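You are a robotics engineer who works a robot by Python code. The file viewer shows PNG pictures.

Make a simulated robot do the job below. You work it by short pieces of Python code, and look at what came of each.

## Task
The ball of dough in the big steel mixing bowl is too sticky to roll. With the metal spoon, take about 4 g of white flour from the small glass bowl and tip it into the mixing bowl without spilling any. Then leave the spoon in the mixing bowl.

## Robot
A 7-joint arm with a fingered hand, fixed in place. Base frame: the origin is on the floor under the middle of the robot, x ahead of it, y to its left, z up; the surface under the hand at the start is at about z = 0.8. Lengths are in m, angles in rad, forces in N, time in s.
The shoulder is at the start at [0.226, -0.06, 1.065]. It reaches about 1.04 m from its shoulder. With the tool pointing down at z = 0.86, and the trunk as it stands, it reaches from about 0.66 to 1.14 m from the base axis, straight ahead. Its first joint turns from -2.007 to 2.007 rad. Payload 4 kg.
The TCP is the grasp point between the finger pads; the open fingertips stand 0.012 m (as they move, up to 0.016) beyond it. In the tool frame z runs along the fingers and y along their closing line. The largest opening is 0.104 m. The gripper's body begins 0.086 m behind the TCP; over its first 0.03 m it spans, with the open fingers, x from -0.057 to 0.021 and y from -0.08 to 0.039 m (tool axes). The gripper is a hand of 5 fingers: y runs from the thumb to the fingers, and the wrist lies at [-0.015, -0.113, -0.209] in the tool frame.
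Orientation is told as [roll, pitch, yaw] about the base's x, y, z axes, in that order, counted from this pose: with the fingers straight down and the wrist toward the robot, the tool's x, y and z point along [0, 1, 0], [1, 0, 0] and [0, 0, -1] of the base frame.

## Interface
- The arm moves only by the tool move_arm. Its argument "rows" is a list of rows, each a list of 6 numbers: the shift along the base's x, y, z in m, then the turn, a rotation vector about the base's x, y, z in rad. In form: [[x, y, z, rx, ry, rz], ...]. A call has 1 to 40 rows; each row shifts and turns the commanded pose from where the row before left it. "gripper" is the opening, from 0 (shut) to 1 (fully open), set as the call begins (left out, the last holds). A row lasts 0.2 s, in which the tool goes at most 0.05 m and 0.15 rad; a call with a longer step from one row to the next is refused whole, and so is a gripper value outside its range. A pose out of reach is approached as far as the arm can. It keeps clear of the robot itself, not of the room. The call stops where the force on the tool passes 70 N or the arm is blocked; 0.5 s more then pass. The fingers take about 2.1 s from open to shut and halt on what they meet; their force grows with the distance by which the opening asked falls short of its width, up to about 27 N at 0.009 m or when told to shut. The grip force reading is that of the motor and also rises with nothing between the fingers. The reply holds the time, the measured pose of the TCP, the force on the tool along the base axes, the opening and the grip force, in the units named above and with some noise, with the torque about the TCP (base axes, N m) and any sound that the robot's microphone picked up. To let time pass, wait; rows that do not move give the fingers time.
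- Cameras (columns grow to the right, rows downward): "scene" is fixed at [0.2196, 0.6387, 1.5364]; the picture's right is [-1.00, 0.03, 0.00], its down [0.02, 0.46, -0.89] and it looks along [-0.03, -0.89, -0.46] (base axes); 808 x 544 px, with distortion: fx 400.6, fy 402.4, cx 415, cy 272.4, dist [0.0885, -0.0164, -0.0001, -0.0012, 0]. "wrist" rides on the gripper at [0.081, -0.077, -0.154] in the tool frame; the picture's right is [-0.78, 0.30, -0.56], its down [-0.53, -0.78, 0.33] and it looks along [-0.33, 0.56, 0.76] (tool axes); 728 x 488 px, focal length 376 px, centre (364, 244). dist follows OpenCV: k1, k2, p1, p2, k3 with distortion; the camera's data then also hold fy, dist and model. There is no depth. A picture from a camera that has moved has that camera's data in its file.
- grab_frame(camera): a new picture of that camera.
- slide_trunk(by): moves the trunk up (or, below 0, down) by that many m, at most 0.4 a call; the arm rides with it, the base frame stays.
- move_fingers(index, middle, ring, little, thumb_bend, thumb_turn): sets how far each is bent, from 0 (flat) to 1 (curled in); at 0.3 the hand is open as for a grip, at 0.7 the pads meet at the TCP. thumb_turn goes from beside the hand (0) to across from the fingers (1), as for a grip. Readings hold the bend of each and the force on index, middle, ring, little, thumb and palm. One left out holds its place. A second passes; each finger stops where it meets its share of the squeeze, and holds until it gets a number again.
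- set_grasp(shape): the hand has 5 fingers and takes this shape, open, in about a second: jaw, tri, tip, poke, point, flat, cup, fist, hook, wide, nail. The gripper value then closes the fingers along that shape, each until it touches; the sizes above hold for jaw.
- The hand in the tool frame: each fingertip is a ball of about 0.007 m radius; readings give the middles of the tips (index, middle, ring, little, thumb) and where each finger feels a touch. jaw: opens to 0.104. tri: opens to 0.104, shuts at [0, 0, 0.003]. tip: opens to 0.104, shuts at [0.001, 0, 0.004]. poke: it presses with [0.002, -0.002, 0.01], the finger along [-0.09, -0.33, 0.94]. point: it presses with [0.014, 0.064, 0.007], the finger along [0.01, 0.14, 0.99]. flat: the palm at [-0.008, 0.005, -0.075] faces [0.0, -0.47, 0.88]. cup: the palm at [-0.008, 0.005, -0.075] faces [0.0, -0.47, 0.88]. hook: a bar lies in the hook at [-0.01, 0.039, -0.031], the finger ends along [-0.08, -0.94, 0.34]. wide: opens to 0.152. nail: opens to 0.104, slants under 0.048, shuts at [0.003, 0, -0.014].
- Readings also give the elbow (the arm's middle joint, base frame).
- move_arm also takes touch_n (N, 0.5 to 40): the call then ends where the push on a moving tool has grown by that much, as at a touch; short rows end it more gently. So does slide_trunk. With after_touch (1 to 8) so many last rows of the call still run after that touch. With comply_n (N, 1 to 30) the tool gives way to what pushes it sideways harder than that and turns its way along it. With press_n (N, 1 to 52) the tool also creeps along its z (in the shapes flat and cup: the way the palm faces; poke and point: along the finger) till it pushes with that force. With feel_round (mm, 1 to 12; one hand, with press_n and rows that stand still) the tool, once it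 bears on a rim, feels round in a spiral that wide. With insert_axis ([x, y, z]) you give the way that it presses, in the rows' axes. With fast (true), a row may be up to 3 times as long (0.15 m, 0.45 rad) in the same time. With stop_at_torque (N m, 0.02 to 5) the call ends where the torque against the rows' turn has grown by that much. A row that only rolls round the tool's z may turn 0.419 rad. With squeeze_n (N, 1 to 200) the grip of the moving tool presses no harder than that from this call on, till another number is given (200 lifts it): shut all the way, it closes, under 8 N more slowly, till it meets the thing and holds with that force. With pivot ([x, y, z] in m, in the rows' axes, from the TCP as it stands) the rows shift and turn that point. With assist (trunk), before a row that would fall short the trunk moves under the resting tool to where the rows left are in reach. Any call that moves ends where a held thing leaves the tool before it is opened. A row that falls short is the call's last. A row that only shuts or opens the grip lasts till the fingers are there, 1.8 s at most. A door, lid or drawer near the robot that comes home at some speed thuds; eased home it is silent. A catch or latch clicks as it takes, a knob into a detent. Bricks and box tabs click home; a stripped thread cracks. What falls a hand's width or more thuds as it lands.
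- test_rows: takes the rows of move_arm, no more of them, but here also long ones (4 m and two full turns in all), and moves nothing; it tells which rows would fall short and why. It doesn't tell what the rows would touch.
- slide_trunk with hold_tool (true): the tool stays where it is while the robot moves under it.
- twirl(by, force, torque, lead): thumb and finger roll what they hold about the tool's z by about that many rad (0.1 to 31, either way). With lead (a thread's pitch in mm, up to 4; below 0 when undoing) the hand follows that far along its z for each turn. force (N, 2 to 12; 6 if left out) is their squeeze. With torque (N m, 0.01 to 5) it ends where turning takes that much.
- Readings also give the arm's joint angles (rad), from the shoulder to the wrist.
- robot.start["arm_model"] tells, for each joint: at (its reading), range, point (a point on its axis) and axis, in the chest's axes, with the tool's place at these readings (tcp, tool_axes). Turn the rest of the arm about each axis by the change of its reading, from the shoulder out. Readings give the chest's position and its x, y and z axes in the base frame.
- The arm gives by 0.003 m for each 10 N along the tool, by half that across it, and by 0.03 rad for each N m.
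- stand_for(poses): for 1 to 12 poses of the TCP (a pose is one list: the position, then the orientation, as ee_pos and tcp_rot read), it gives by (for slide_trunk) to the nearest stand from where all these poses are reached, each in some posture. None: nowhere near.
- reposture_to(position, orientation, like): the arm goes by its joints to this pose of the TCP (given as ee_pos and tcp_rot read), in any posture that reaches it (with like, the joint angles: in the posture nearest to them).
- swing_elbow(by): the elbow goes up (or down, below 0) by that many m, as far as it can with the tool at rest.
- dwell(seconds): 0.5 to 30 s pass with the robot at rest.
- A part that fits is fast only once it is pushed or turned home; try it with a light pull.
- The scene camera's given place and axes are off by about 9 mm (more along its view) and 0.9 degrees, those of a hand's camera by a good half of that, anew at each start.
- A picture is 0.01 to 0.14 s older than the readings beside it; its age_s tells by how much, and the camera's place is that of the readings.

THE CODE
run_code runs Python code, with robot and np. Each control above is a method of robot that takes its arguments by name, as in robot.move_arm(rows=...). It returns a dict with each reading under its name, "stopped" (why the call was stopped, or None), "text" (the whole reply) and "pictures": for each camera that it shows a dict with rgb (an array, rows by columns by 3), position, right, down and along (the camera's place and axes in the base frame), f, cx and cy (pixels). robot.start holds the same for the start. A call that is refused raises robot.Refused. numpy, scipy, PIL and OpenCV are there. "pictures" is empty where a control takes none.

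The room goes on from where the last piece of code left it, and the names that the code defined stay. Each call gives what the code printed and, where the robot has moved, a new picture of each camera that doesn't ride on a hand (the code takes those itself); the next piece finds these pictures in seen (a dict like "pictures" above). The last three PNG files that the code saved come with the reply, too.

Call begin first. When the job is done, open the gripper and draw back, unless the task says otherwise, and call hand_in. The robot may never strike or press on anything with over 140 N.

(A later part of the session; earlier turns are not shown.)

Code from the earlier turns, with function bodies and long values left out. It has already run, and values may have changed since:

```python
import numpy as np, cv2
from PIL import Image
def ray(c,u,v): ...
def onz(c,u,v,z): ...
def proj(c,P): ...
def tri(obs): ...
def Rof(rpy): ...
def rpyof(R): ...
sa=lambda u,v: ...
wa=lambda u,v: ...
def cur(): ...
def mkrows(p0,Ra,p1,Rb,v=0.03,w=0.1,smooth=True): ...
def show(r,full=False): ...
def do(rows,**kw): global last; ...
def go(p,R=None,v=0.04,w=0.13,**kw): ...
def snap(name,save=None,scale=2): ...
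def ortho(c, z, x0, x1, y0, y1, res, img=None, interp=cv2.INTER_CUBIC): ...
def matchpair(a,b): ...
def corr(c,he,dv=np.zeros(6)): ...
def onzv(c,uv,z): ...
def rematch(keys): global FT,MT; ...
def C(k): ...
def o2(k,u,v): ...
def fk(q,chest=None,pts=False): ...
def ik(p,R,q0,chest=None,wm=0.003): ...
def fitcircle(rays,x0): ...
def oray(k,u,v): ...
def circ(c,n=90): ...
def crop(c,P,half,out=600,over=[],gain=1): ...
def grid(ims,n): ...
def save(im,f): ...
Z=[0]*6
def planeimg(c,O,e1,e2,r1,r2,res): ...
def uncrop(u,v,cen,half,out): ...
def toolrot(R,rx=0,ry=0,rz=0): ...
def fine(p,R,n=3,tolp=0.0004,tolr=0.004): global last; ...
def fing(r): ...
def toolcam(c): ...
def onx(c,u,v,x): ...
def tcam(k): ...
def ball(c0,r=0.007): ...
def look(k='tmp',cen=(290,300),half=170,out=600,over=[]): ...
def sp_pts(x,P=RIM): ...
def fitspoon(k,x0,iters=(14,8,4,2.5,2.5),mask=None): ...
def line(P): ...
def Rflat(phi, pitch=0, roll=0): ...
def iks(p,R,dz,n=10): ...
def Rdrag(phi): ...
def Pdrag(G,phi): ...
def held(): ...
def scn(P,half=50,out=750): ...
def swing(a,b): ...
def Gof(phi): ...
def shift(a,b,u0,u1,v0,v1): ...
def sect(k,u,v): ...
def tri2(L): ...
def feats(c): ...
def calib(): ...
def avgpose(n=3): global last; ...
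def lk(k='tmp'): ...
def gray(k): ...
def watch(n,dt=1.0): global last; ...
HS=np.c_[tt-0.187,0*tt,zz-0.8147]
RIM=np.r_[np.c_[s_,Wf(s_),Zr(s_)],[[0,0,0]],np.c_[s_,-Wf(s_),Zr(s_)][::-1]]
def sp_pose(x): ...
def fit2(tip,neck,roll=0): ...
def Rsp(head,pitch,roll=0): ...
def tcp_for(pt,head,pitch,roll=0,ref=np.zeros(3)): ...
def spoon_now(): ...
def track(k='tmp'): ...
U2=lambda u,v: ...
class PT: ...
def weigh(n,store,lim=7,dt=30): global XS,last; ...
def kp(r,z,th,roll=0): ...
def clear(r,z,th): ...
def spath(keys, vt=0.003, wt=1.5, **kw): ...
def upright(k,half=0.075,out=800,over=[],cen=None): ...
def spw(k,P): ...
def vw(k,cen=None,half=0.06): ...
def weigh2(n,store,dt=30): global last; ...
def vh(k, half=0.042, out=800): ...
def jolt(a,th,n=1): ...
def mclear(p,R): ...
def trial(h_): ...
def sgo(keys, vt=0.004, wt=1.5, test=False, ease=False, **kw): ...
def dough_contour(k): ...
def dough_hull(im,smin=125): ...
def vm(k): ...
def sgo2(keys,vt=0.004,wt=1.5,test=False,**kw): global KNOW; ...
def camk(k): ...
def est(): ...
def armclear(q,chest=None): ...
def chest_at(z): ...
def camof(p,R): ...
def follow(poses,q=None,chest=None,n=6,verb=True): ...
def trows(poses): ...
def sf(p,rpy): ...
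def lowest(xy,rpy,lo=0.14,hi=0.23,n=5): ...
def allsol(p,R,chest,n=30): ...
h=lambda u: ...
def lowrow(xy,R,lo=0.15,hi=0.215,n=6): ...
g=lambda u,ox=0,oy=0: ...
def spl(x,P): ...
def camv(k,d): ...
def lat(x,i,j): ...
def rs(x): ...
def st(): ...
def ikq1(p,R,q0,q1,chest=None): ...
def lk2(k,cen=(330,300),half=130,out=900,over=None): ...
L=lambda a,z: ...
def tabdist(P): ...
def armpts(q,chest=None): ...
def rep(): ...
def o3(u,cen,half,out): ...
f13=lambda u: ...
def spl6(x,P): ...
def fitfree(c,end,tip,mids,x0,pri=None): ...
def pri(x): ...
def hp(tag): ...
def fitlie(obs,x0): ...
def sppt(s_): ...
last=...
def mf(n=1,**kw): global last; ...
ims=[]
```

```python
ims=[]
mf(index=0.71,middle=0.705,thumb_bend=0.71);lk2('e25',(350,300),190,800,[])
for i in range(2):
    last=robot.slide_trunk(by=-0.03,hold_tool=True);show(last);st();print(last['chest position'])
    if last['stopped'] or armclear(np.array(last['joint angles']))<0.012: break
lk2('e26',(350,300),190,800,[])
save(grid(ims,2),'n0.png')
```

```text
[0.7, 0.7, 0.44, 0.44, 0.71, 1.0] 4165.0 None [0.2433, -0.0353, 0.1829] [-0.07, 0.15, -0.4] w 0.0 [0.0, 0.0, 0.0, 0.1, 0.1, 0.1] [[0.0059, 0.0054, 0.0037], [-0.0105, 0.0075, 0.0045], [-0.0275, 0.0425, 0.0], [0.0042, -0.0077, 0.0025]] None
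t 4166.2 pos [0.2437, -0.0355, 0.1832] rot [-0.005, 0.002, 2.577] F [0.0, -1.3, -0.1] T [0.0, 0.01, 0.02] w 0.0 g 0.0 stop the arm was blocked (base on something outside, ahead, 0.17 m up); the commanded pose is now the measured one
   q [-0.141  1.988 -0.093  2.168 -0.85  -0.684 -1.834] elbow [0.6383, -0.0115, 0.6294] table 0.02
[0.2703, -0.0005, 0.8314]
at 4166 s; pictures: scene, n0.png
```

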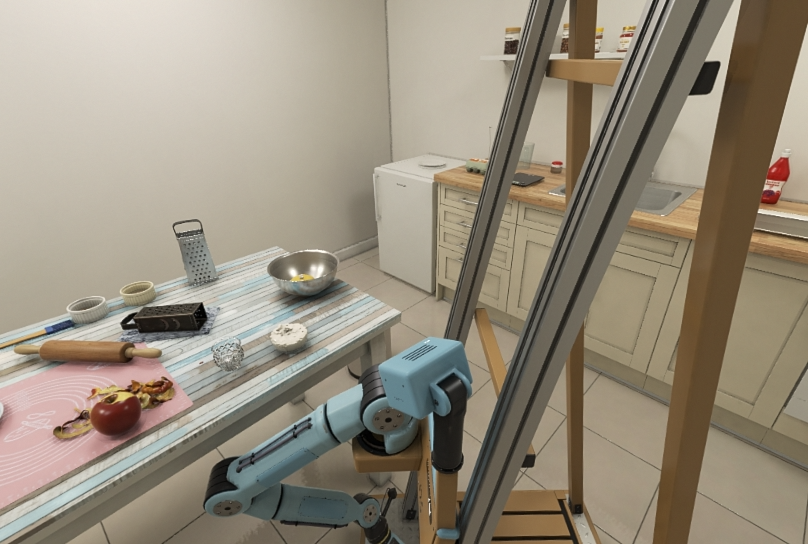

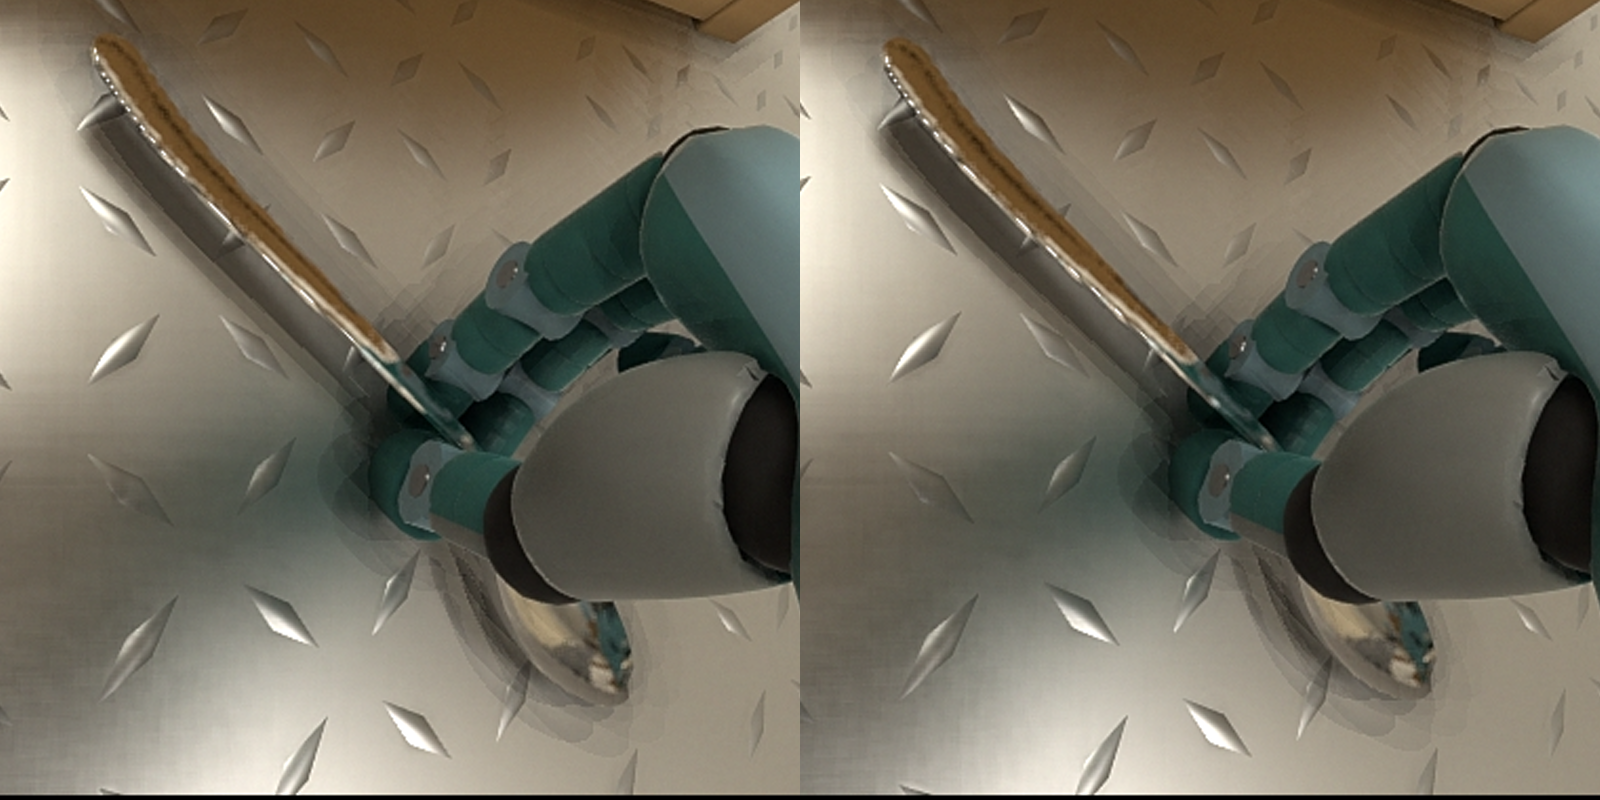

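```python
ims=[]
mf(0,index=0.68,middle=0.68,thumb_bend=0.68)
mf(0,index=0.64,middle=0.64,thumb_bend=0.63)
mf(0,index=0.5,middle=0.5,thumb_bend=0.5)
do([Z]*8,gripper=1);rep();lk2('e27',(350,300),190,800,[])
do([[0,0,0.006,0,0,0]]);show(last);st()
last=robot.slide_trunk(by=-0.03,hold_tool=True);show(last);st();print(last['chest position'])
lk2('e28',(350,300),190,800,[])
save(grid(ims,2),'n0.png')
```

```text
[0.69, 0.68, 0.44, 0.44, 0.67, 1.0] 4167.2 None [0.2435, -0.0354, 0.1828] [-0.1, 0.17, -0.19] w 0.0063 [0.0, 0.0, 0.0, 0.0, 0.0, 0.0] [[0.0061, 0.0106, 0.0042], [-0.0112, 0.0096, 0.0034], [-0.0275, 0.0425, 0.0], [0.0037, -0.0111, 0.0033]] None
[0.65, 0.65, 0.44, 0.44, 0.6, 1.0] 4168.1 None [0.2435, -0.0354, 0.1827] [0.17, 0.01, -0.06] w 0.017 [0.1, 0.0, 0.0, 0.1, 0.1, 0.1] [[0.0061, 0.0139, 0.004], [-0.0107, 0.0155, 0.0038], [-0.0275, 0.0425, 0.0], [0.0035, -0.0173, 0.0033]] None
[0.52, 0.53, 0.44, 0.44, 0.5, 1.0] 4169.6 None [0.2435, -0.0354, 0.1827] [0.03, -0.03, 0.02] w 0.0492 [0.0, 0.0, 0.0, 0.0, 0.0, 0.0] [[0.0059, 0.03, 0.0044], [-0.011, 0.0308, 0.0036], [-0.0275, 0.0425, 0.0], [0.001, -0.0344, 0.0028]] None
4172.9 None [0.2435, -0.0354, 0.1827] [-0.14, 0.08, 0.08] w 0.152 [0.0, 0.0, 0.0, 0.0, 0.0, 0.0] [[0.006, 0.0815, -0.0143], [-0.0115, 0.0835, -0.0125], [-0.0272, 0.0833, -0.0174], [-0.0006, -0.0821, -0.0155]] None
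t 4173.6 pos [0.2436, -0.0348, 0.1875] rot [-0.004, 0.001, 2.575] F [0.6, 0.1, 0.0] T [0.0, 0.01, -0.01] w 0.152 g 0.1 stop None
   q [-0.143  1.979 -0.094  2.183 -0.846 -0.691 -1.838] elbow [0.6396, -0.0111, 0.6275] table 0.018
t 4174.6 pos [0.2442, -0.0354, 0.188] rot [-0.004, 0.001, 2.577] F [0.1, 0.0, -0.2] T [0.05, 0.02, 0.01] w 0.152 g 0.0 stop None
   q [-0.166  1.948 -0.099  2.274 -0.812 -0.744 -1.876] elbow [0.6472, -0.0025, 0.6075] table 0.031
[0.2756, -0.0001, 0.8018]
at 4175 s; pictures: scene, n0.png
```

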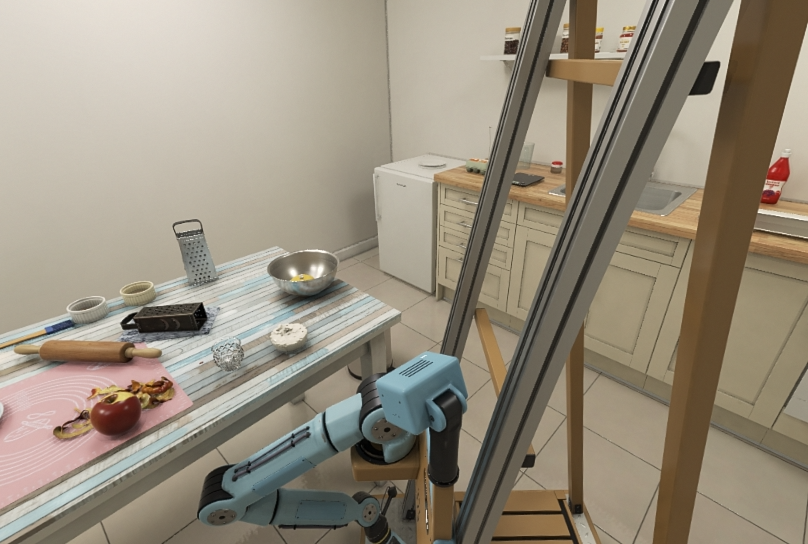

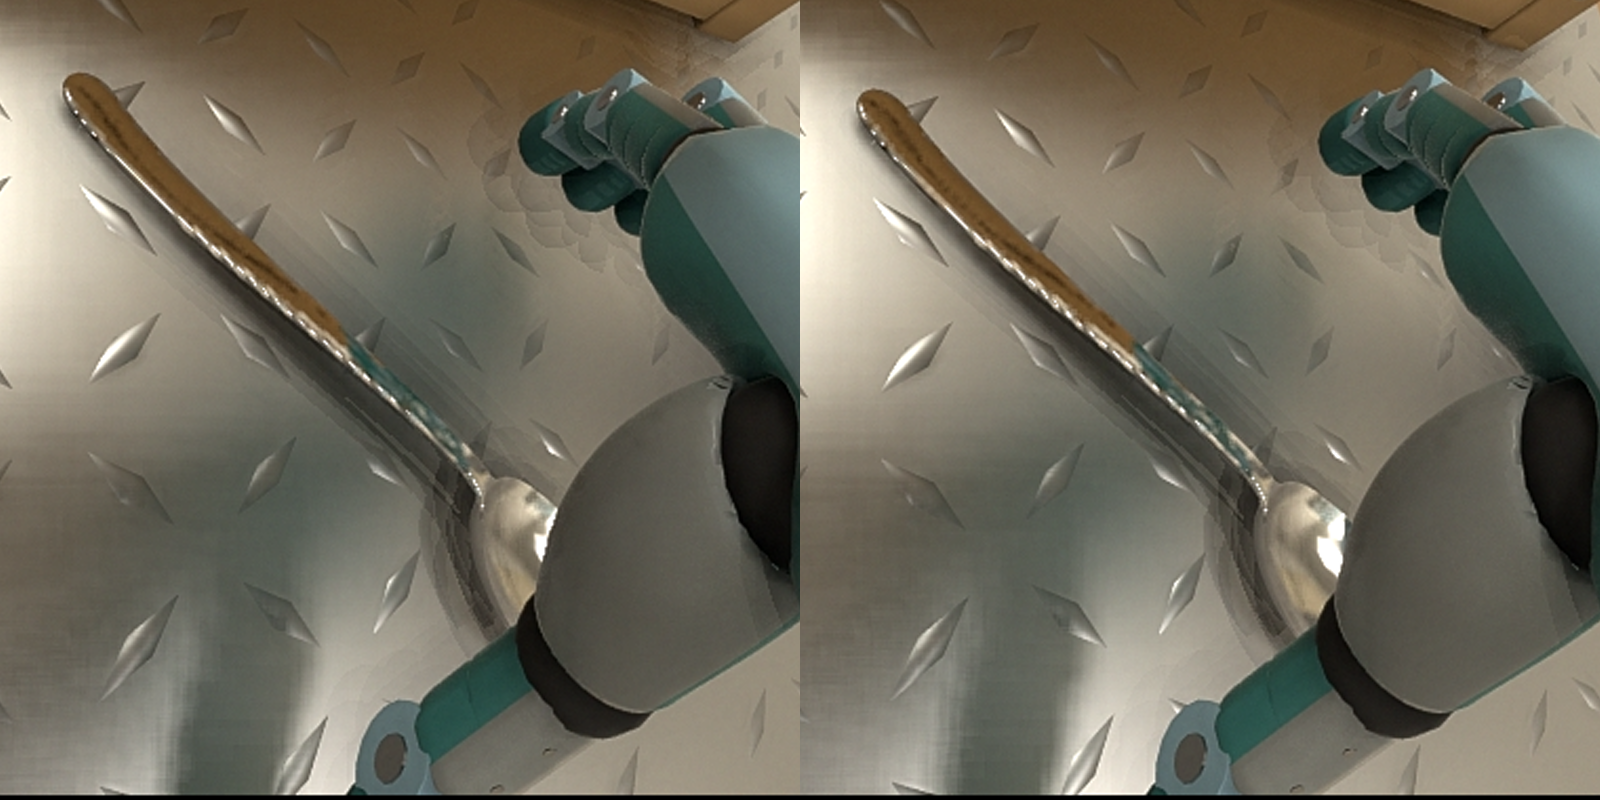

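```python
last=robot.slide_trunk(by=-0.04,hold_tool=True);show(last);st();print(last['chest position'])
XP,fu=fitlie([(C('e27'),o3((72,76),(350,300),190,800),0),(C('e27'),o3((487,492),(350,300),190,800),-2)],[0.30,0.02,40]);print(XP.round(4),fu.round(1),sppt(-0.036))
do([[0.012,0.018,0.012,0,0,0]]);show(last);st()
def rp(p1,R1,q1):
    global last
    q=np.array(last['joint angles']);qT,e=ikq1(np.array(p1),R1,q,q1)
    cl=min(armclear(q+(qT-q)*t) for t in np.linspace(0,1,7));zl=min(fk(q+(qT-q)*t)[0][2] for t in np.linspace(0,1,9));print('plan',qT.round(2),round(e,4),'table',round(cl,3),'lowest',round(zl,3))
    if cl<0.008 or e>0.01: return False
    try:
        last=robot.reposture_to(position=[float(x) for x in p1],orientation=[float(x) for x in rpyof(R1)],like=[float(x) for x in qT]);show(last);st();return True
    except robot.Refused as e: print(e);return False
p,R=cur();rp(p+[0.01,0.01,0.015],R,-0.8)
snap('e29',save='w.png')
```

```text
t 4175.9 pos [0.2441, -0.0356, 0.1877] rot [-0.004, 0.002, 2.577] F [0.4, -0.4, -0.2] T [-0.01, 0.0, 0.0] w 0.152 g 0.1 stop None
   q [-0.187  1.911 -0.108  2.382 -0.775 -0.81  -1.927] elbow [0.6628, 0.0075, 0.5894] table 0.05
[0.2819, -0.0023, 0.7642]
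[ 0.3041  0.0088  0.1842 39.1232  2.9797] [ 1.2  2.5 -2.7 -1.8] [ 0.2761 -0.0139  0.1846]
t 4176.6 pos [0.255, -0.0171, 0.2002] rot [-0.004, 0.001, 2.575] F [-1.5, -0.5, 0.0] T [0.0, 0.01, 0.0] w 0.152 g 0.1 stop None
   q [-0.213  1.855 -0.066  2.412 -0.75  -0.784 -1.906] elbow [0.6685, 0.0229, 0.6045] table 0.037
plan [-0.8   1.87 -0.19  2.44 -0.89 -1.22 -1.39] 0.0 table 0.037 lowest 0.2
t 4178.6 pos [0.2647, -0.0065, 0.2148] rot [-0.002, 0.005, 2.577] F [0.2, -0.3, 0.5] T [-0.01, 0.02, -0.01] w 0.152 g 0.0 stop None
   q [-0.77   1.862 -0.183  2.454 -0.878 -1.203 -1.421] elbow [0.5678, 0.208, 0.5977] table 0.179
at 4179 s; pictures: scene, w.png
```

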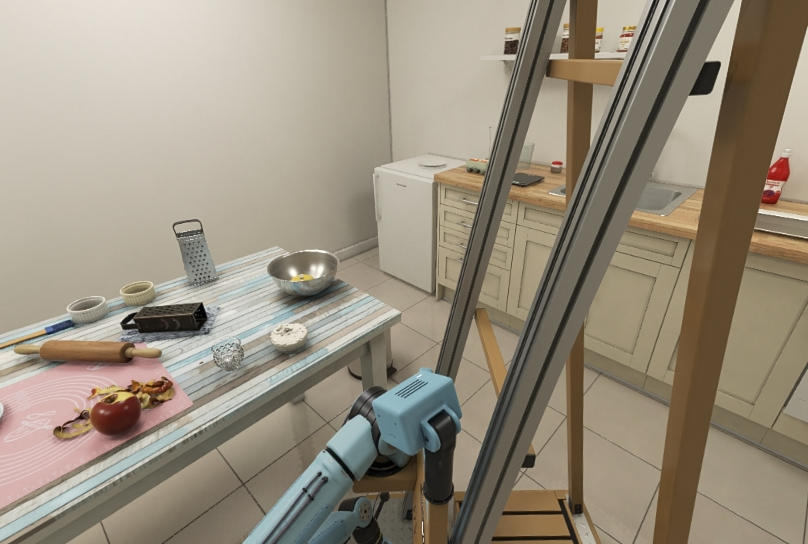

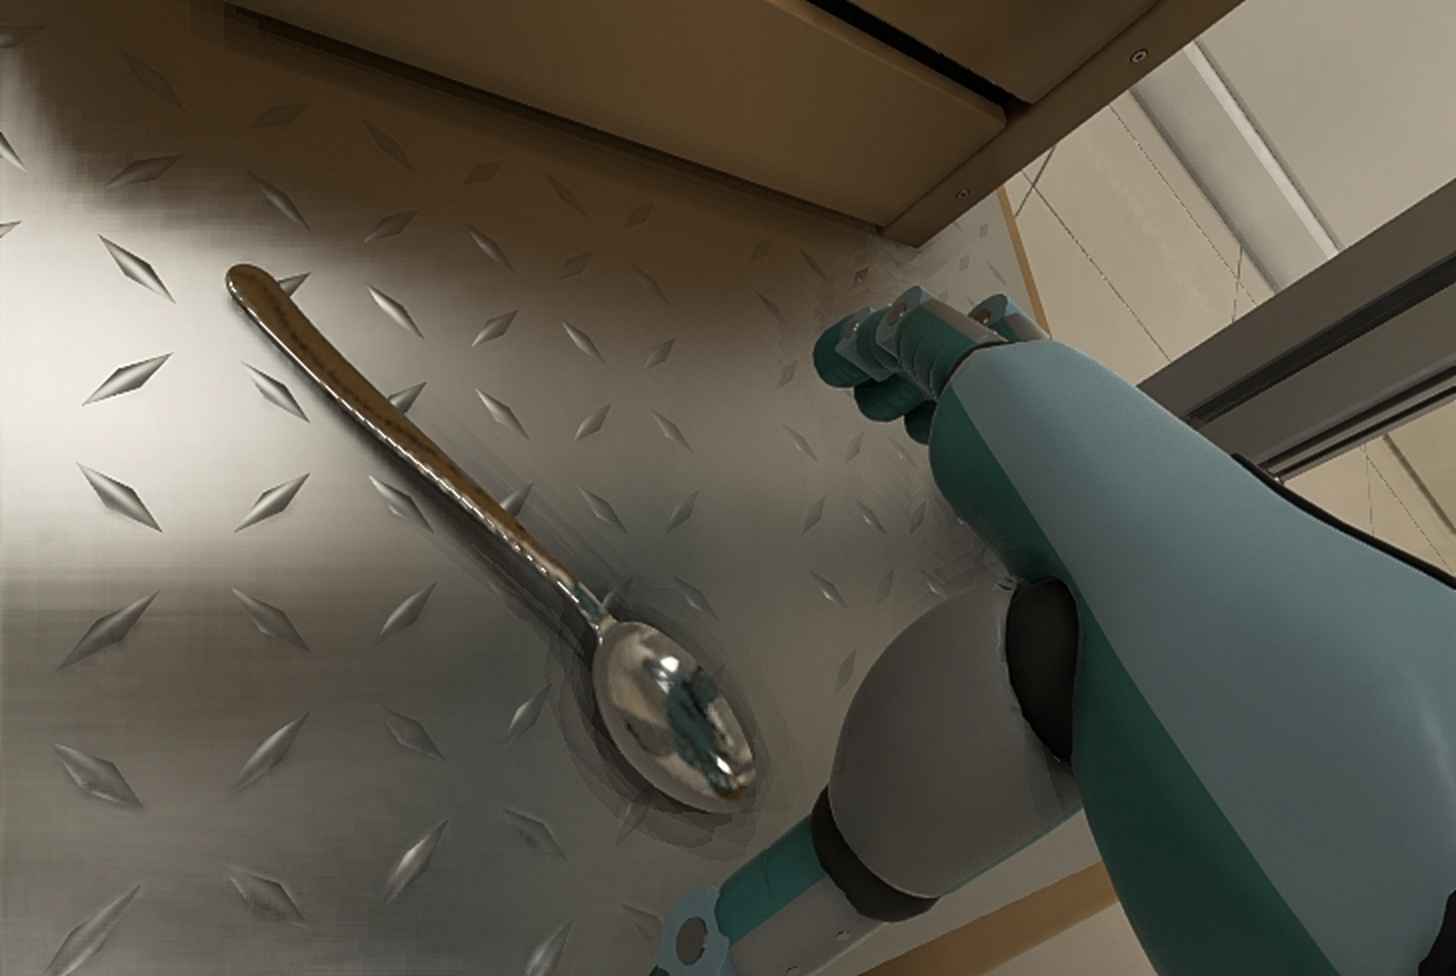

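```python
import inspect
st()
print(XP)
print(last['text'])
```

```text
   q [-0.77   1.862 -0.183  2.454 -0.878 -1.203 -1.421] elbow [0.5678, 0.208, 0.5977] table 0.179
[ 0.3041  0.0088  0.1842 39.1232  2.9797]
time: 4178.6
ee_pos: [0.2647, -0.0065, 0.2148]
tcp_rot: [-0.002, 0.005, 2.577]
contact_force: [0.2, -0.3, 0.5]
wrist_torque: [-0.01, 0.02, -0.01]
grip_width: 0.152
grasp_force: 0.0
shape: wide
bend: [0.14, 0.16, 0.12, 0.01, 0.0, 1.0]
finger forces: [0.1, 0.0, 0.0, 0.0, 0.0, 0.0]
fingertips: [[0.006, 0.0815, -0.0143], [-0.0115, 0.0835, -0.0125], [-0.0272, 0.0833, -0.0174], [-0.045, 0.0756, -0.0348], [-0.0006, -0.0821, -0.0155]]
joint angles: [-0.77, 1.862, -0.183, 2.454, -0.878, -1.203, -1.421]
elbow: [0.5678, 0.208, 0.5977]
trunk travel left (down, up): [-0.297, 0.613]
chest position: [0.2824, -0.0009, 0.7634]
chest axes: [[1.0, -0.0001, -0.001], [0.0001, 1.0, -0.0002], [0.001, 0.0002, 1.0]]
stops so far: 1
at 4179 s; pictures: none, as the robot has not moved
```

```python
ims=[]
c=snap('f0',save='f0.png')
p,R=cur()
c2=dict(c);c2['rgb']=np.clip(c['rgb']*1.4,0,255).astype(np.uint8)
im=crop(c2,(280,290),190,1000,[spl(XP,HS),spl(XP,RIM),np.array(last['fingertips'])@R.T+p])
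Image.fromarray(im).save('f0b.png')
print(HS.round(4));print(RIM.round(4)[::3])
```

```text
[[-0.187   0.     -0.0246]
 [-0.175   0.     -0.025 ]
 [-0.167   0.     -0.0243]
 [-0.157   0.     -0.0228]
 [-0.147   0.     -0.0206]
 [-0.137   0.     -0.0181]
 [-0.119   0.     -0.0132]
 [-0.097   0.     -0.0067]
 [-0.077   0.     -0.0022]
 [-0.069   0.     -0.0014]
 [-0.061   0.     -0.0025]
 [ 0.      0.      0.    ]]
[[-0.056   0.0089 -0.0029]
 [-0.0486  0.0154 -0.0033]
 [-0.0411  0.0186 -0.0033]
 [-0.0337  0.0195 -0.0031]
 [-0.0263  0.0187 -0.0029]
 [-0.0189  0.0167 -0.0024]
 [-0.0114  0.0134 -0.0017]
 [-0.004   0.0082 -0.0007]
 [ 0.      0.      0.    ]
 [-0.004  -0.0082 -0.0007]
 [-0.0114 -0.0134 -0.0017]
 [-0.0189 -0.0167 -0.0024]
 [-0.0263 -0.0187 -0.0029]
 [-0.0337 -0.0195 -0.0031]
 [-0.0411 -0.0186 -0.0033]
 [-0.0486 -0.0154 -0.0033]
 [-0.056  -0.0089 -0.0029]]
at 4179 s; pictures: f0.png, f0b.png
```

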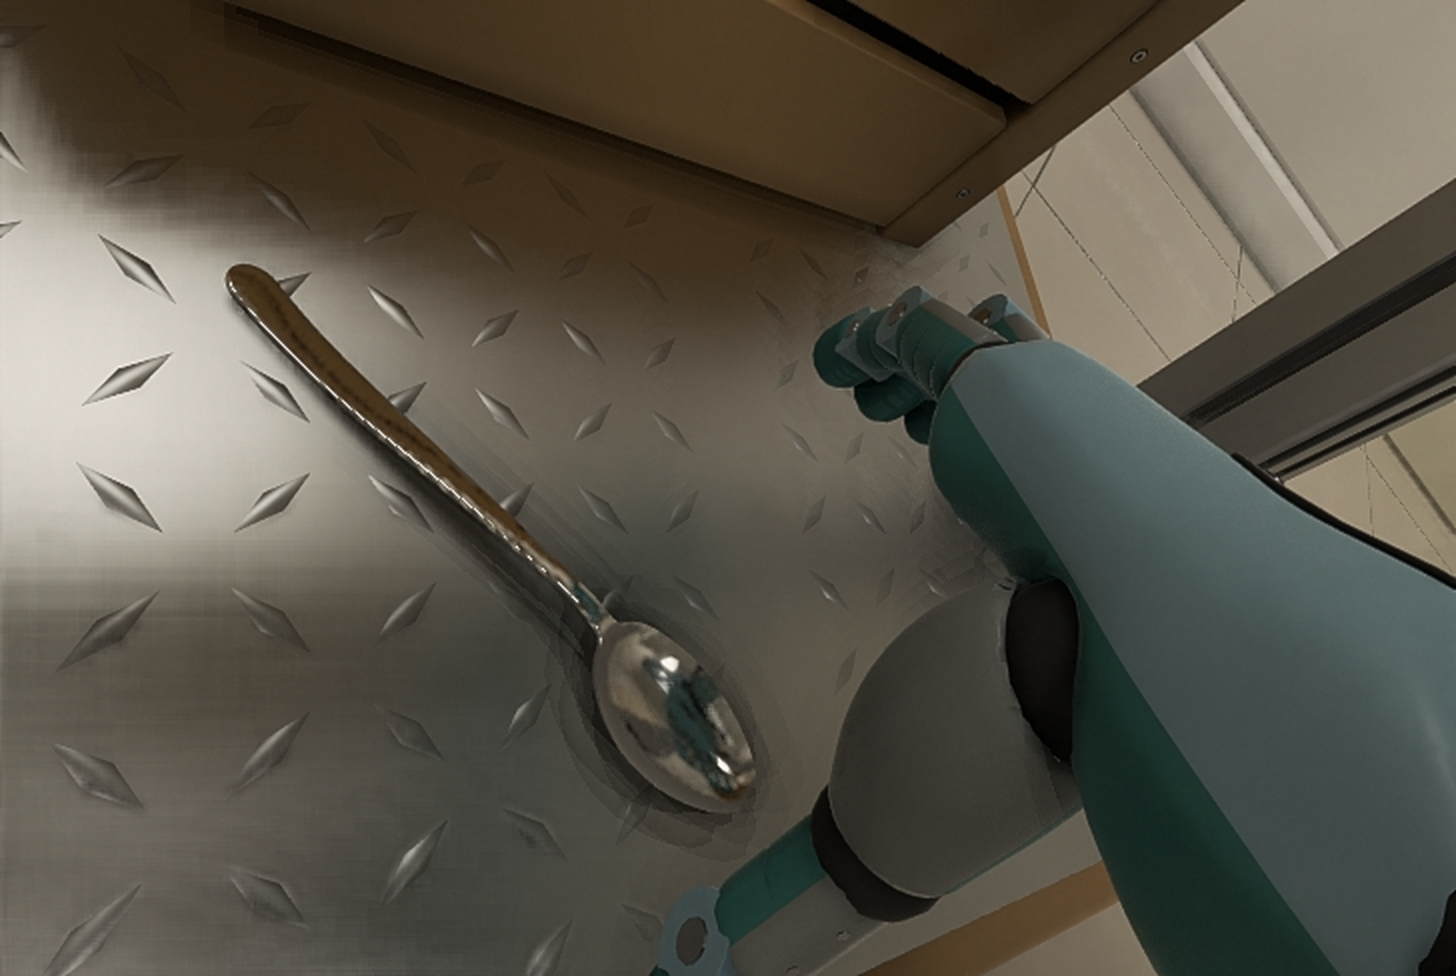

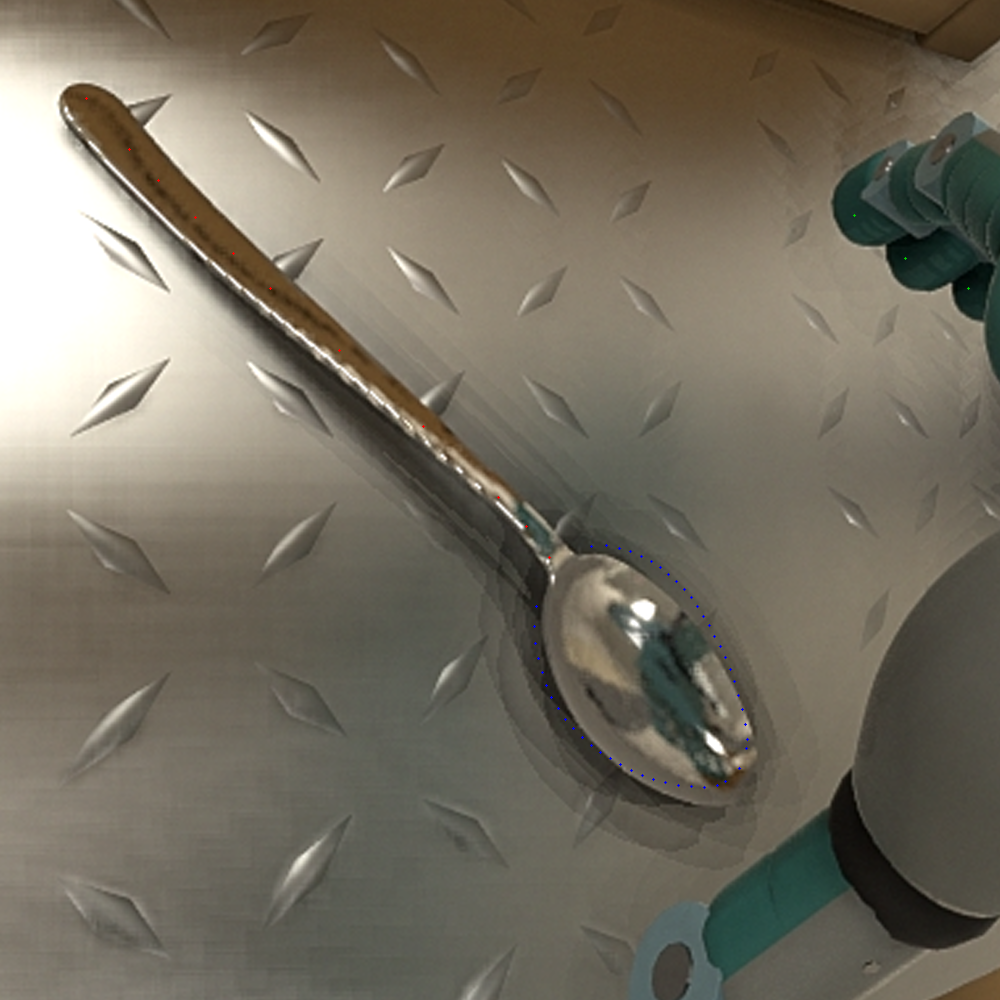

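```python
last=robot.set_grasp(shape='tri');rep()
for g in [0.62,0.36,0.55]:
    do([Z]*6 if np.shape(Z)==(6,) else Z,gripper=g);print(g,last['grip_width'],last['fingertips'],last['bend'])
yaw=np.radians(XP[3]+90);RG=Rof([0,0,yaw]);PG=sppt(-0.036);print(PG,yaw)
ps=[(np.r_[PG[:2],0.2148],RG),(np.r_[PG[:2],0.187],RG)]
follow(ps);trows(ps);st()
```

```text
4179.4 None [0.2646, -0.0063, 0.2149] None w 0.104 [0.1, 0.0, 0.0, 0.0, 0.0, 0.1] [[0.0083, 0.0597, 0.0032], [-0.0095, 0.0598, 0.0045], [-0.0244, -0.0059, -0.0489], [0.0008, -0.0595, 0.0015]] None
0.62 0.0644 [[0.0078, 0.0396, 0.0038], [-0.009, 0.0385, 0.0041], [-0.0248, -0.0065, -0.0545], [-0.0363, -0.0076, -0.0621], [0.0007, -0.0404, 0.0032]] [0.46, 0.46, 0.95, 0.96, 0.45, 0.99]
0.36 0.0359 [[0.008, 0.0262, 0.0039], [-0.0084, 0.0251, 0.0039], [-0.0248, -0.0065, -0.0545], [-0.0366, -0.0078, -0.0618], [0.0004, -0.0266, 0.0033]] [0.55, 0.56, 0.95, 0.96, 0.56, 1.0]
0.55 0.0566 [[0.0084, 0.0349, 0.0045], [-0.0086, 0.0348, 0.0036], [-0.0248, -0.0065, -0.0545], [-0.0366, -0.0078, -0.0618], [0.0001, -0.0367, 0.0036]] [0.48, 0.48, 0.95, 0.96, 0.48, 1.0]
[ 0.2761 -0.0139  0.1846] 2.2536252173348434
Traceback (most recent call last):
  File "code170", line 6, in <module>
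    follow(ps);trows(ps);st()
    ~~~~~~^^^^
  File "code126", line 21, in follow
    q,e,m=ik(p0+(np.array(p1)-p0)*t,Rot.from_rotvec(rv*t).as_matrix()@Ra,q,chest);mm=min(mm,m);cc=min(cc,armclear(q,chest));ee=max(ee,e)
          ~~^^^^^^^^^^^^^^^^^^^^^^^^^^^^^^^^^^^^^^^^^^^^^^^^^^^^^^^^^^^^^^^^^^^^^
  File "code9", line 19, in ik
    s=least_squares(f,np.clip(q0,RG[:,0]+1e-3,RG[:,1]-1e-3),bounds=(RG[:,0],RG[:,1]),max_nfev=80)
                      ~~~~~~~^^^^^^^^^^^^^^^^^^^^^^^^^^^^^^
ValueError: operands could not be broadcast together with shapes (7,) (3,) (3,)
at 4186 s; pictures: scene
```

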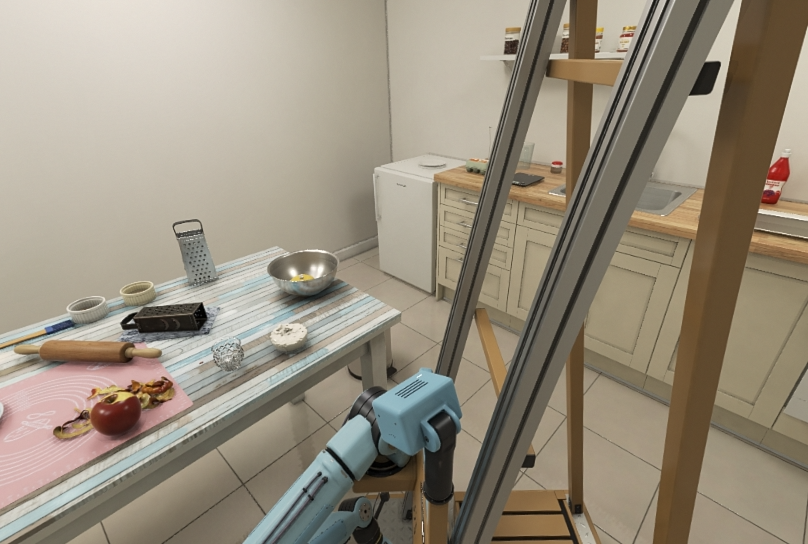

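```python
RGR=RG.copy()
am=robot.start['arm_model'];print(type(am), am.keys() if hasattr(am,'keys') else len(am))
J_=am['joints'] if hasattr(am,'keys') and 'joints' in am else None
print(J_[0] if J_ else am)
RG=np.array([j['range'] for j in J_]);print(RG)
ps=[(np.r_[PG[:2],0.2148],RGR),(np.r_[PG[:2],0.187],RGR)]
follow(ps);trows(ps);st()
```

```text
<class 'dict'> dict_keys(['at', 'range', 'point', 'axis', 'slides', 'tcp', 'tool_axes'])
{'at': [0.44803, 0.10297, -0.45501, 1.83469, 0.70407, 0.89919, -1.25384], 'range': [[-1.95477, 1.95477], [-0.31416, 2.70526], [-2.56563, 2.56563], [0.03491, 2.56563], [-2.86234, 2.86234], [-2.00713, 2.00713], [-3.00197, 3.00197]], 'point': [[-0.0007, -0.0594, -0.0994], [-0.0008, -0.0593, 0.0006], [0.0109, -0.0649, 0.1271], [0.0628, -0.1093, 0.4187], [0.1413, -0.2088, 0.4144], [0.287, -0.3992, 0.3255], [0.3292, -0.3993, 0.2696]], 'axis': [[0.0008, -0.0006, -1.0], [0.4331, 0.9013, -0.0002], [0.0919, -0.0439, 0.9948], [0.7831, 0.6203, -0.045], [0.5698, -0.7446, -0.3477], [0.7581, 0.3131, 0.572], [0.6028, -0.0018, -0.7979]], 'slides': [False, False, False, False, False, False, False], 'tcp': [0.4008, -0.3846, 0.1164], 'tool_axes': [[-0.0001, 1.0, -0.0024], [1.0, 0.0001, 0.0012], [0.0012, -0.0024, -1.0]]}
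Traceback (most recent call last):
  File "code171", line 5, in <module>
    RG=np.array([j['range'] for j in J_]);print(RG)
                                     ^^
TypeError: 'NoneType' object is not iterable
at 4186 s; pictures: none, as the robot has not moved
```

```python
RG=np.array(am['range'])
RGR=Rof([0,0,yaw])
ps=[(np.r_[PG[:2],0.2148],RGR),(np.r_[PG[:2],0.187],RGR)]
follow(ps);trows(ps);st()
print(lowrow(PG[:2],RGR))
```

```text
[ 0.276 -0.014  0.215] q [-0.51  1.9  -0.21  2.45 -0.89 -1.28 -1.38] err 0.0 margin 0.11 table 0.113 elbow [0.62 0.12 0.59]
[ 0.276 -0.014  0.187] q [-0.45  1.93 -0.19  2.37 -0.89 -1.2  -1.39] err 0.0 margin 0.13 table 0.106 elbow [0.63 0.1  0.58]
every row is in reach
   q [-0.77   1.862 -0.182  2.454 -0.876 -1.203 -1.422] elbow [0.5686, 0.2057, 0.5994] table 0.179
0.1855
at 4186 s; pictures: scene
```

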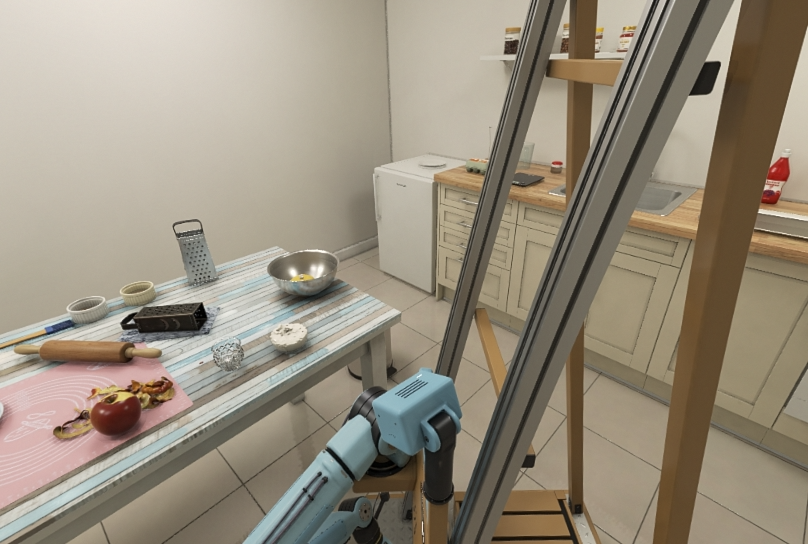

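```python
PG=sppt(-0.035)
go(np.r_[PG[:2],0.2148],RGR,v=0.02,w=0.08,gripper=0.7);st()
go(np.r_[PG[:2],0.198],RGR,v=0.008,touch_n=4);st()
ims=[];lk2('f1',cen=(330,320),half=130,out=1000)
Image.fromarray(ims[0]).save('f1.png')
snap('f1',save='f1b.png')
p,R=cur();print(((spl(XP,RIM)-p)@R).round(4)[::3])
```

```text
t 4188.0 pos [0.2767, -0.0146, 0.2158] rot [0.003, -0.008, 2.256] F [-0.3, -0.6, -0.3] T [-0.01, 0.01, 0.01] w 0.0737 g 0.1 stop None
   q [-0.576  1.916 -0.234  2.449 -0.906 -1.342 -1.328] elbow [0.6094, 0.1404, 0.5851] table 0.134
t 4189.6 pos [0.2775, -0.013, 0.1971] rot [-0.005, -0.002, 2.246] F [0.2, 0.0, -0.4] T [0.01, 0.01, -0.02] w 0.0737 g 0.1 stop None
   q [-0.518  1.93  -0.211  2.407 -0.89  -1.286 -1.358] elbow [0.621, 0.1213, 0.5766] table 0.122
[[ 0.0218  0.0089  0.0128]
 [ 0.0145  0.0154  0.0136]
 [ 0.0071  0.0186  0.0141]
 [-0.0003  0.0196  0.0143]
 [-0.0078  0.0189  0.0145]
 [-0.0152  0.017   0.0144]
 [-0.0227  0.0137  0.0142]
 [-0.0302  0.0086  0.0136]
 [-0.0343  0.0004  0.0131]
 [-0.0303 -0.0078  0.0136]
 [-0.0229 -0.0131  0.0142]
 [-0.0155 -0.0165  0.0144]
 [-0.008  -0.0185  0.0144]
 [-0.0006 -0.0193  0.0142]
 [ 0.0068 -0.0185  0.014 ]
 [ 0.0143 -0.0154  0.0135]
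 [ 0.0217 -0.0089  0.0128]]
at 4190 s; pictures: scene, f1.png, f1b.png
```

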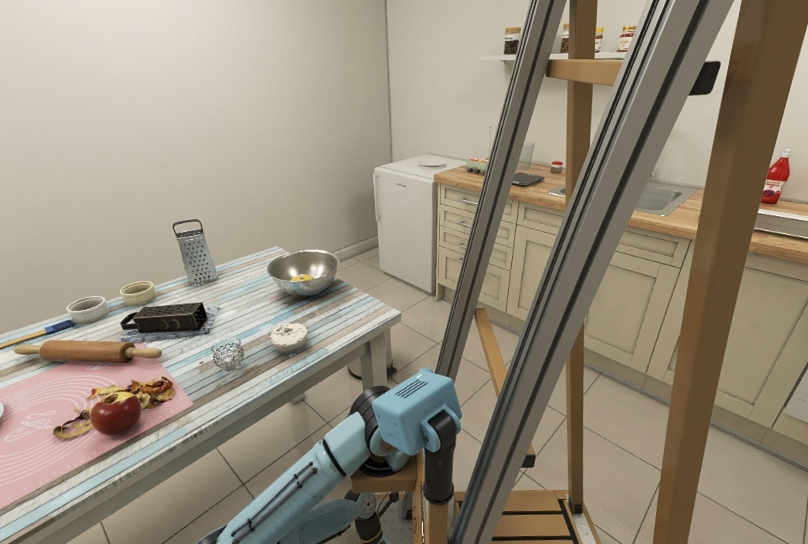

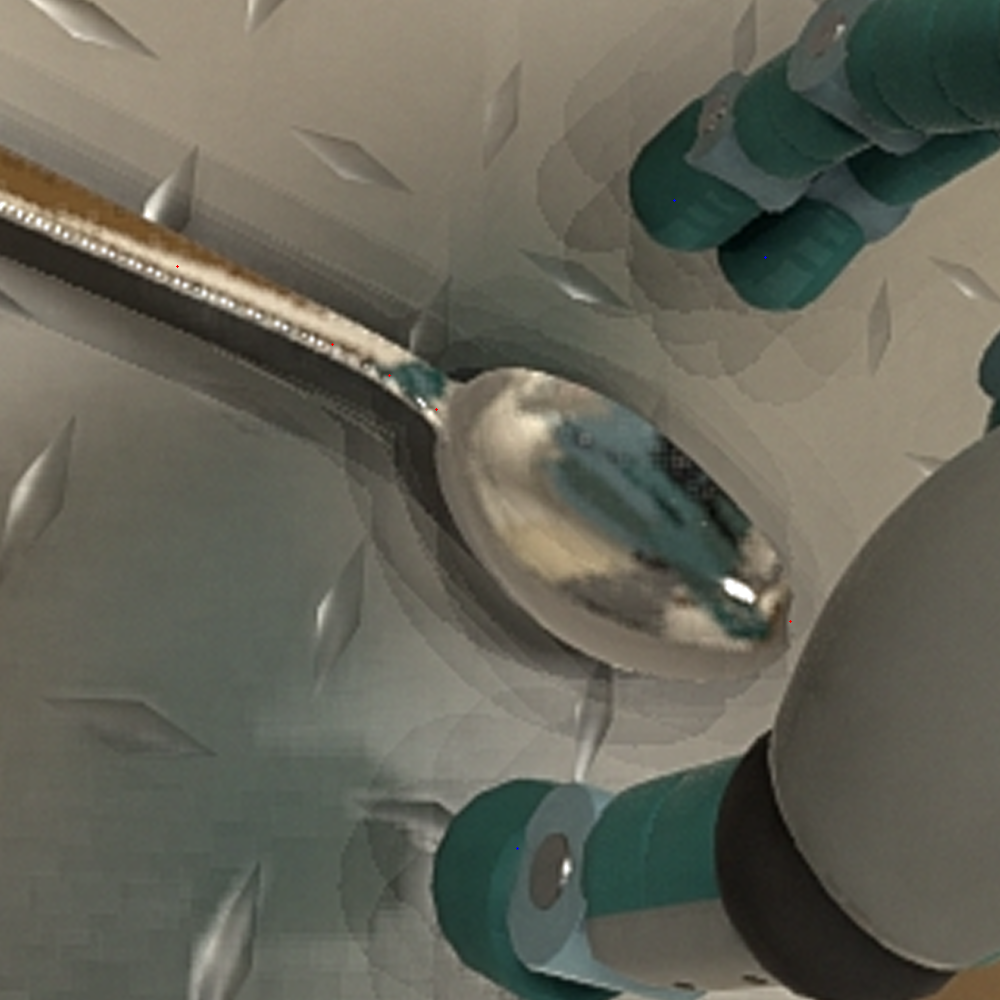

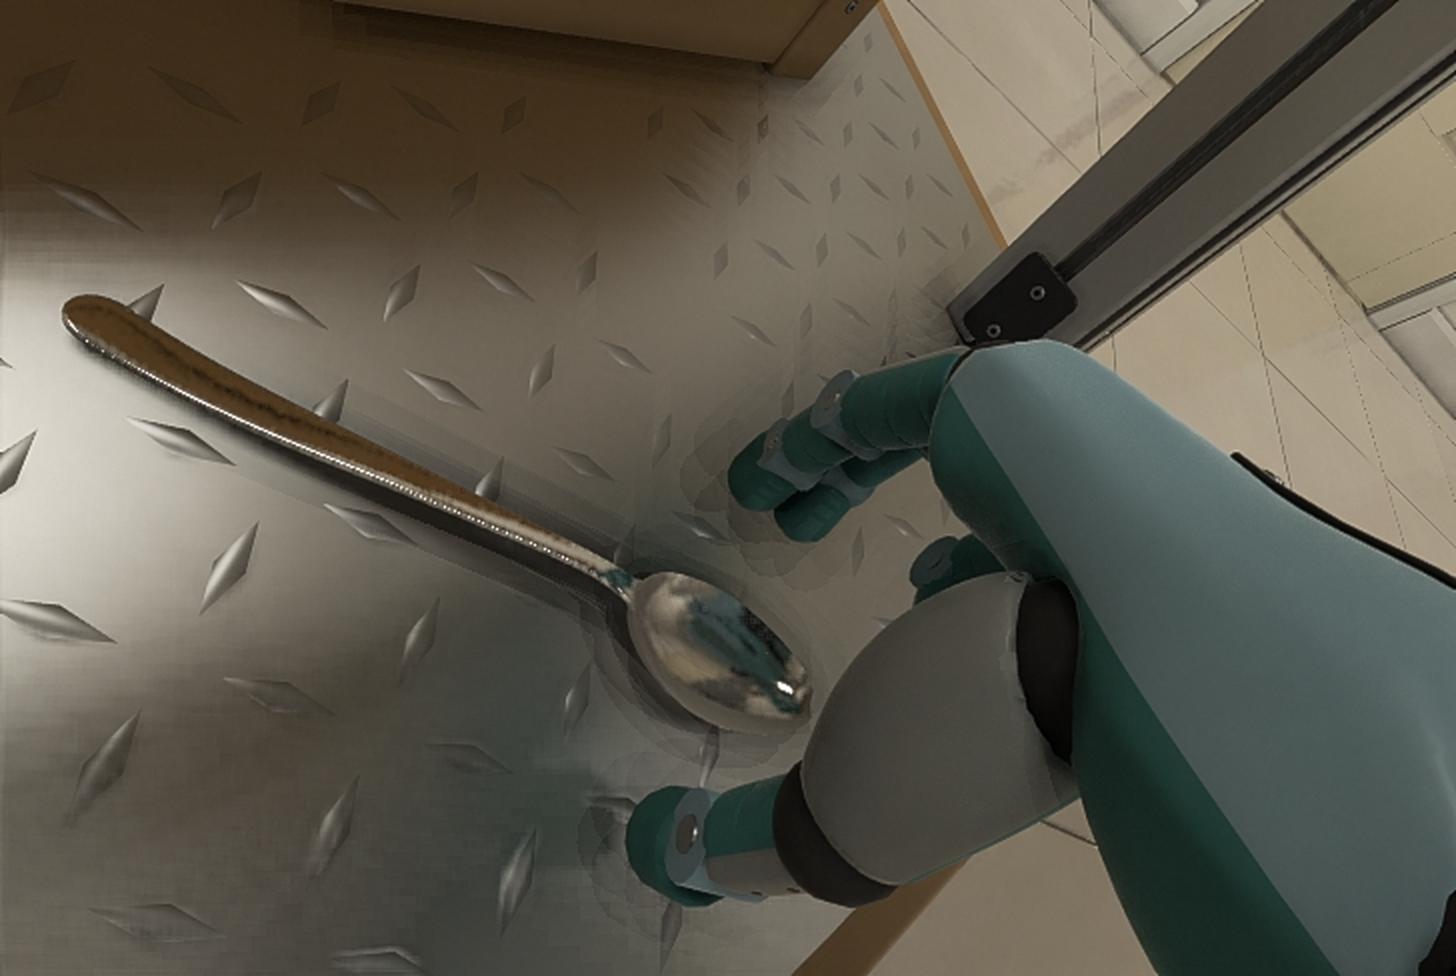

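```python
go(np.r_[PG[:2],0.1858],RGR,v=0.005,touch_n=4,gripper=0.55);st()
p,R=avgpose(2);print(p,rpyof(R))
ims=[];lk2('f2',cen=(330,320),half=130,out=700)
do([Z]*10,gripper=0.0,squeeze_n=7);rep()
lk2('f3',cen=(330,320),half=130,out=700)
print(last['text'])
Image.fromarray(np.hstack(ims)).save('f2.png')
```

```text
t 4190.9 pos [0.2763, -0.0126, 0.1861] rot [-0.001, 0.001, 2.255] F [-0.9, 0.0, -0.6] T [0.01, 0.0, -0.01] w 0.0582 g 0.0 stop None
   q [-0.524  1.941 -0.202  2.375 -0.887 -1.264 -1.342] elbow [0.6178, 0.1251, 0.5732] table 0.127
[ 0.2763 -0.0126  0.186 ] [-0.001  0.001  2.255]
4194.3 stopped in row 5: the held thing left the tool; the commanded pose is now the measured one [0.2764, -0.0125, 0.1863] [-0.04, 0.03, 0.18] w 0.0153 [1.8, 0.0, 0.1, 0.1, 1.2, 0.0] [[0.0089, 0.0101, 0.0037], [-0.0094, 0.0114, 0.0017], [-0.0256, -0.007, -0.0632], [0.0009, -0.0132, 0.0021]] [[0.0125, 0.0092, 0.0113], None, None, None, [0.0007, -0.0054, 0.0004]]
time: 4194.3
ee_pos: [0.2764, -0.0125, 0.1863]
tcp_rot: [-0.001, 0.001, 2.255]
contact_force: [0.1, 0.2, 2.5]
mean force: [-0.04, 0.03, 0.18]
wrist_torque: [0.01, 0.05, -0.02]
grip_width: 0.0153
grasp_force: 6.9
shape: tri
bend: [0.69, 0.68, 1.0, 1.0, 0.63, 1.0]
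finger forces: [1.8, 0.0, 0.1, 0.1, 1.2, 0.0]
fingertips: [[0.0089, 0.0101, 0.0037], [-0.0094, 0.0114, 0.0017], [-0.0256, -0.007, -0.0632], [-0.0354, -0.0087, -0.0681], [0.0009, -0.0132, 0.0021]]
touch: [[0.0125, 0.0092, 0.0113], -, -, -, [0.0007, -0.0054, 0.0004]]
joint angles: [-0.522, 1.941, -0.202, 2.375, -0.887, -1.264, -1.342]
elbow: [0.6178, 0.1251, 0.5732]
joints allow a turn about the tool's z of: [0.0, -1.92]
trunk travel left (down, up): [-0.298, 0.612]
chest position: [0.2825, -0.001, 0.7631]
chest axes: [[1.0, 0.0, -0.0011], [0.0, 1.0, -0.0001], [0.0011, 0.0001, 1.0]]
stops so far: 1
stopped in row 5: the held thing left the tool; the commanded pose is now the measured one
at 4194 s; pictures: scene, f2.png
```

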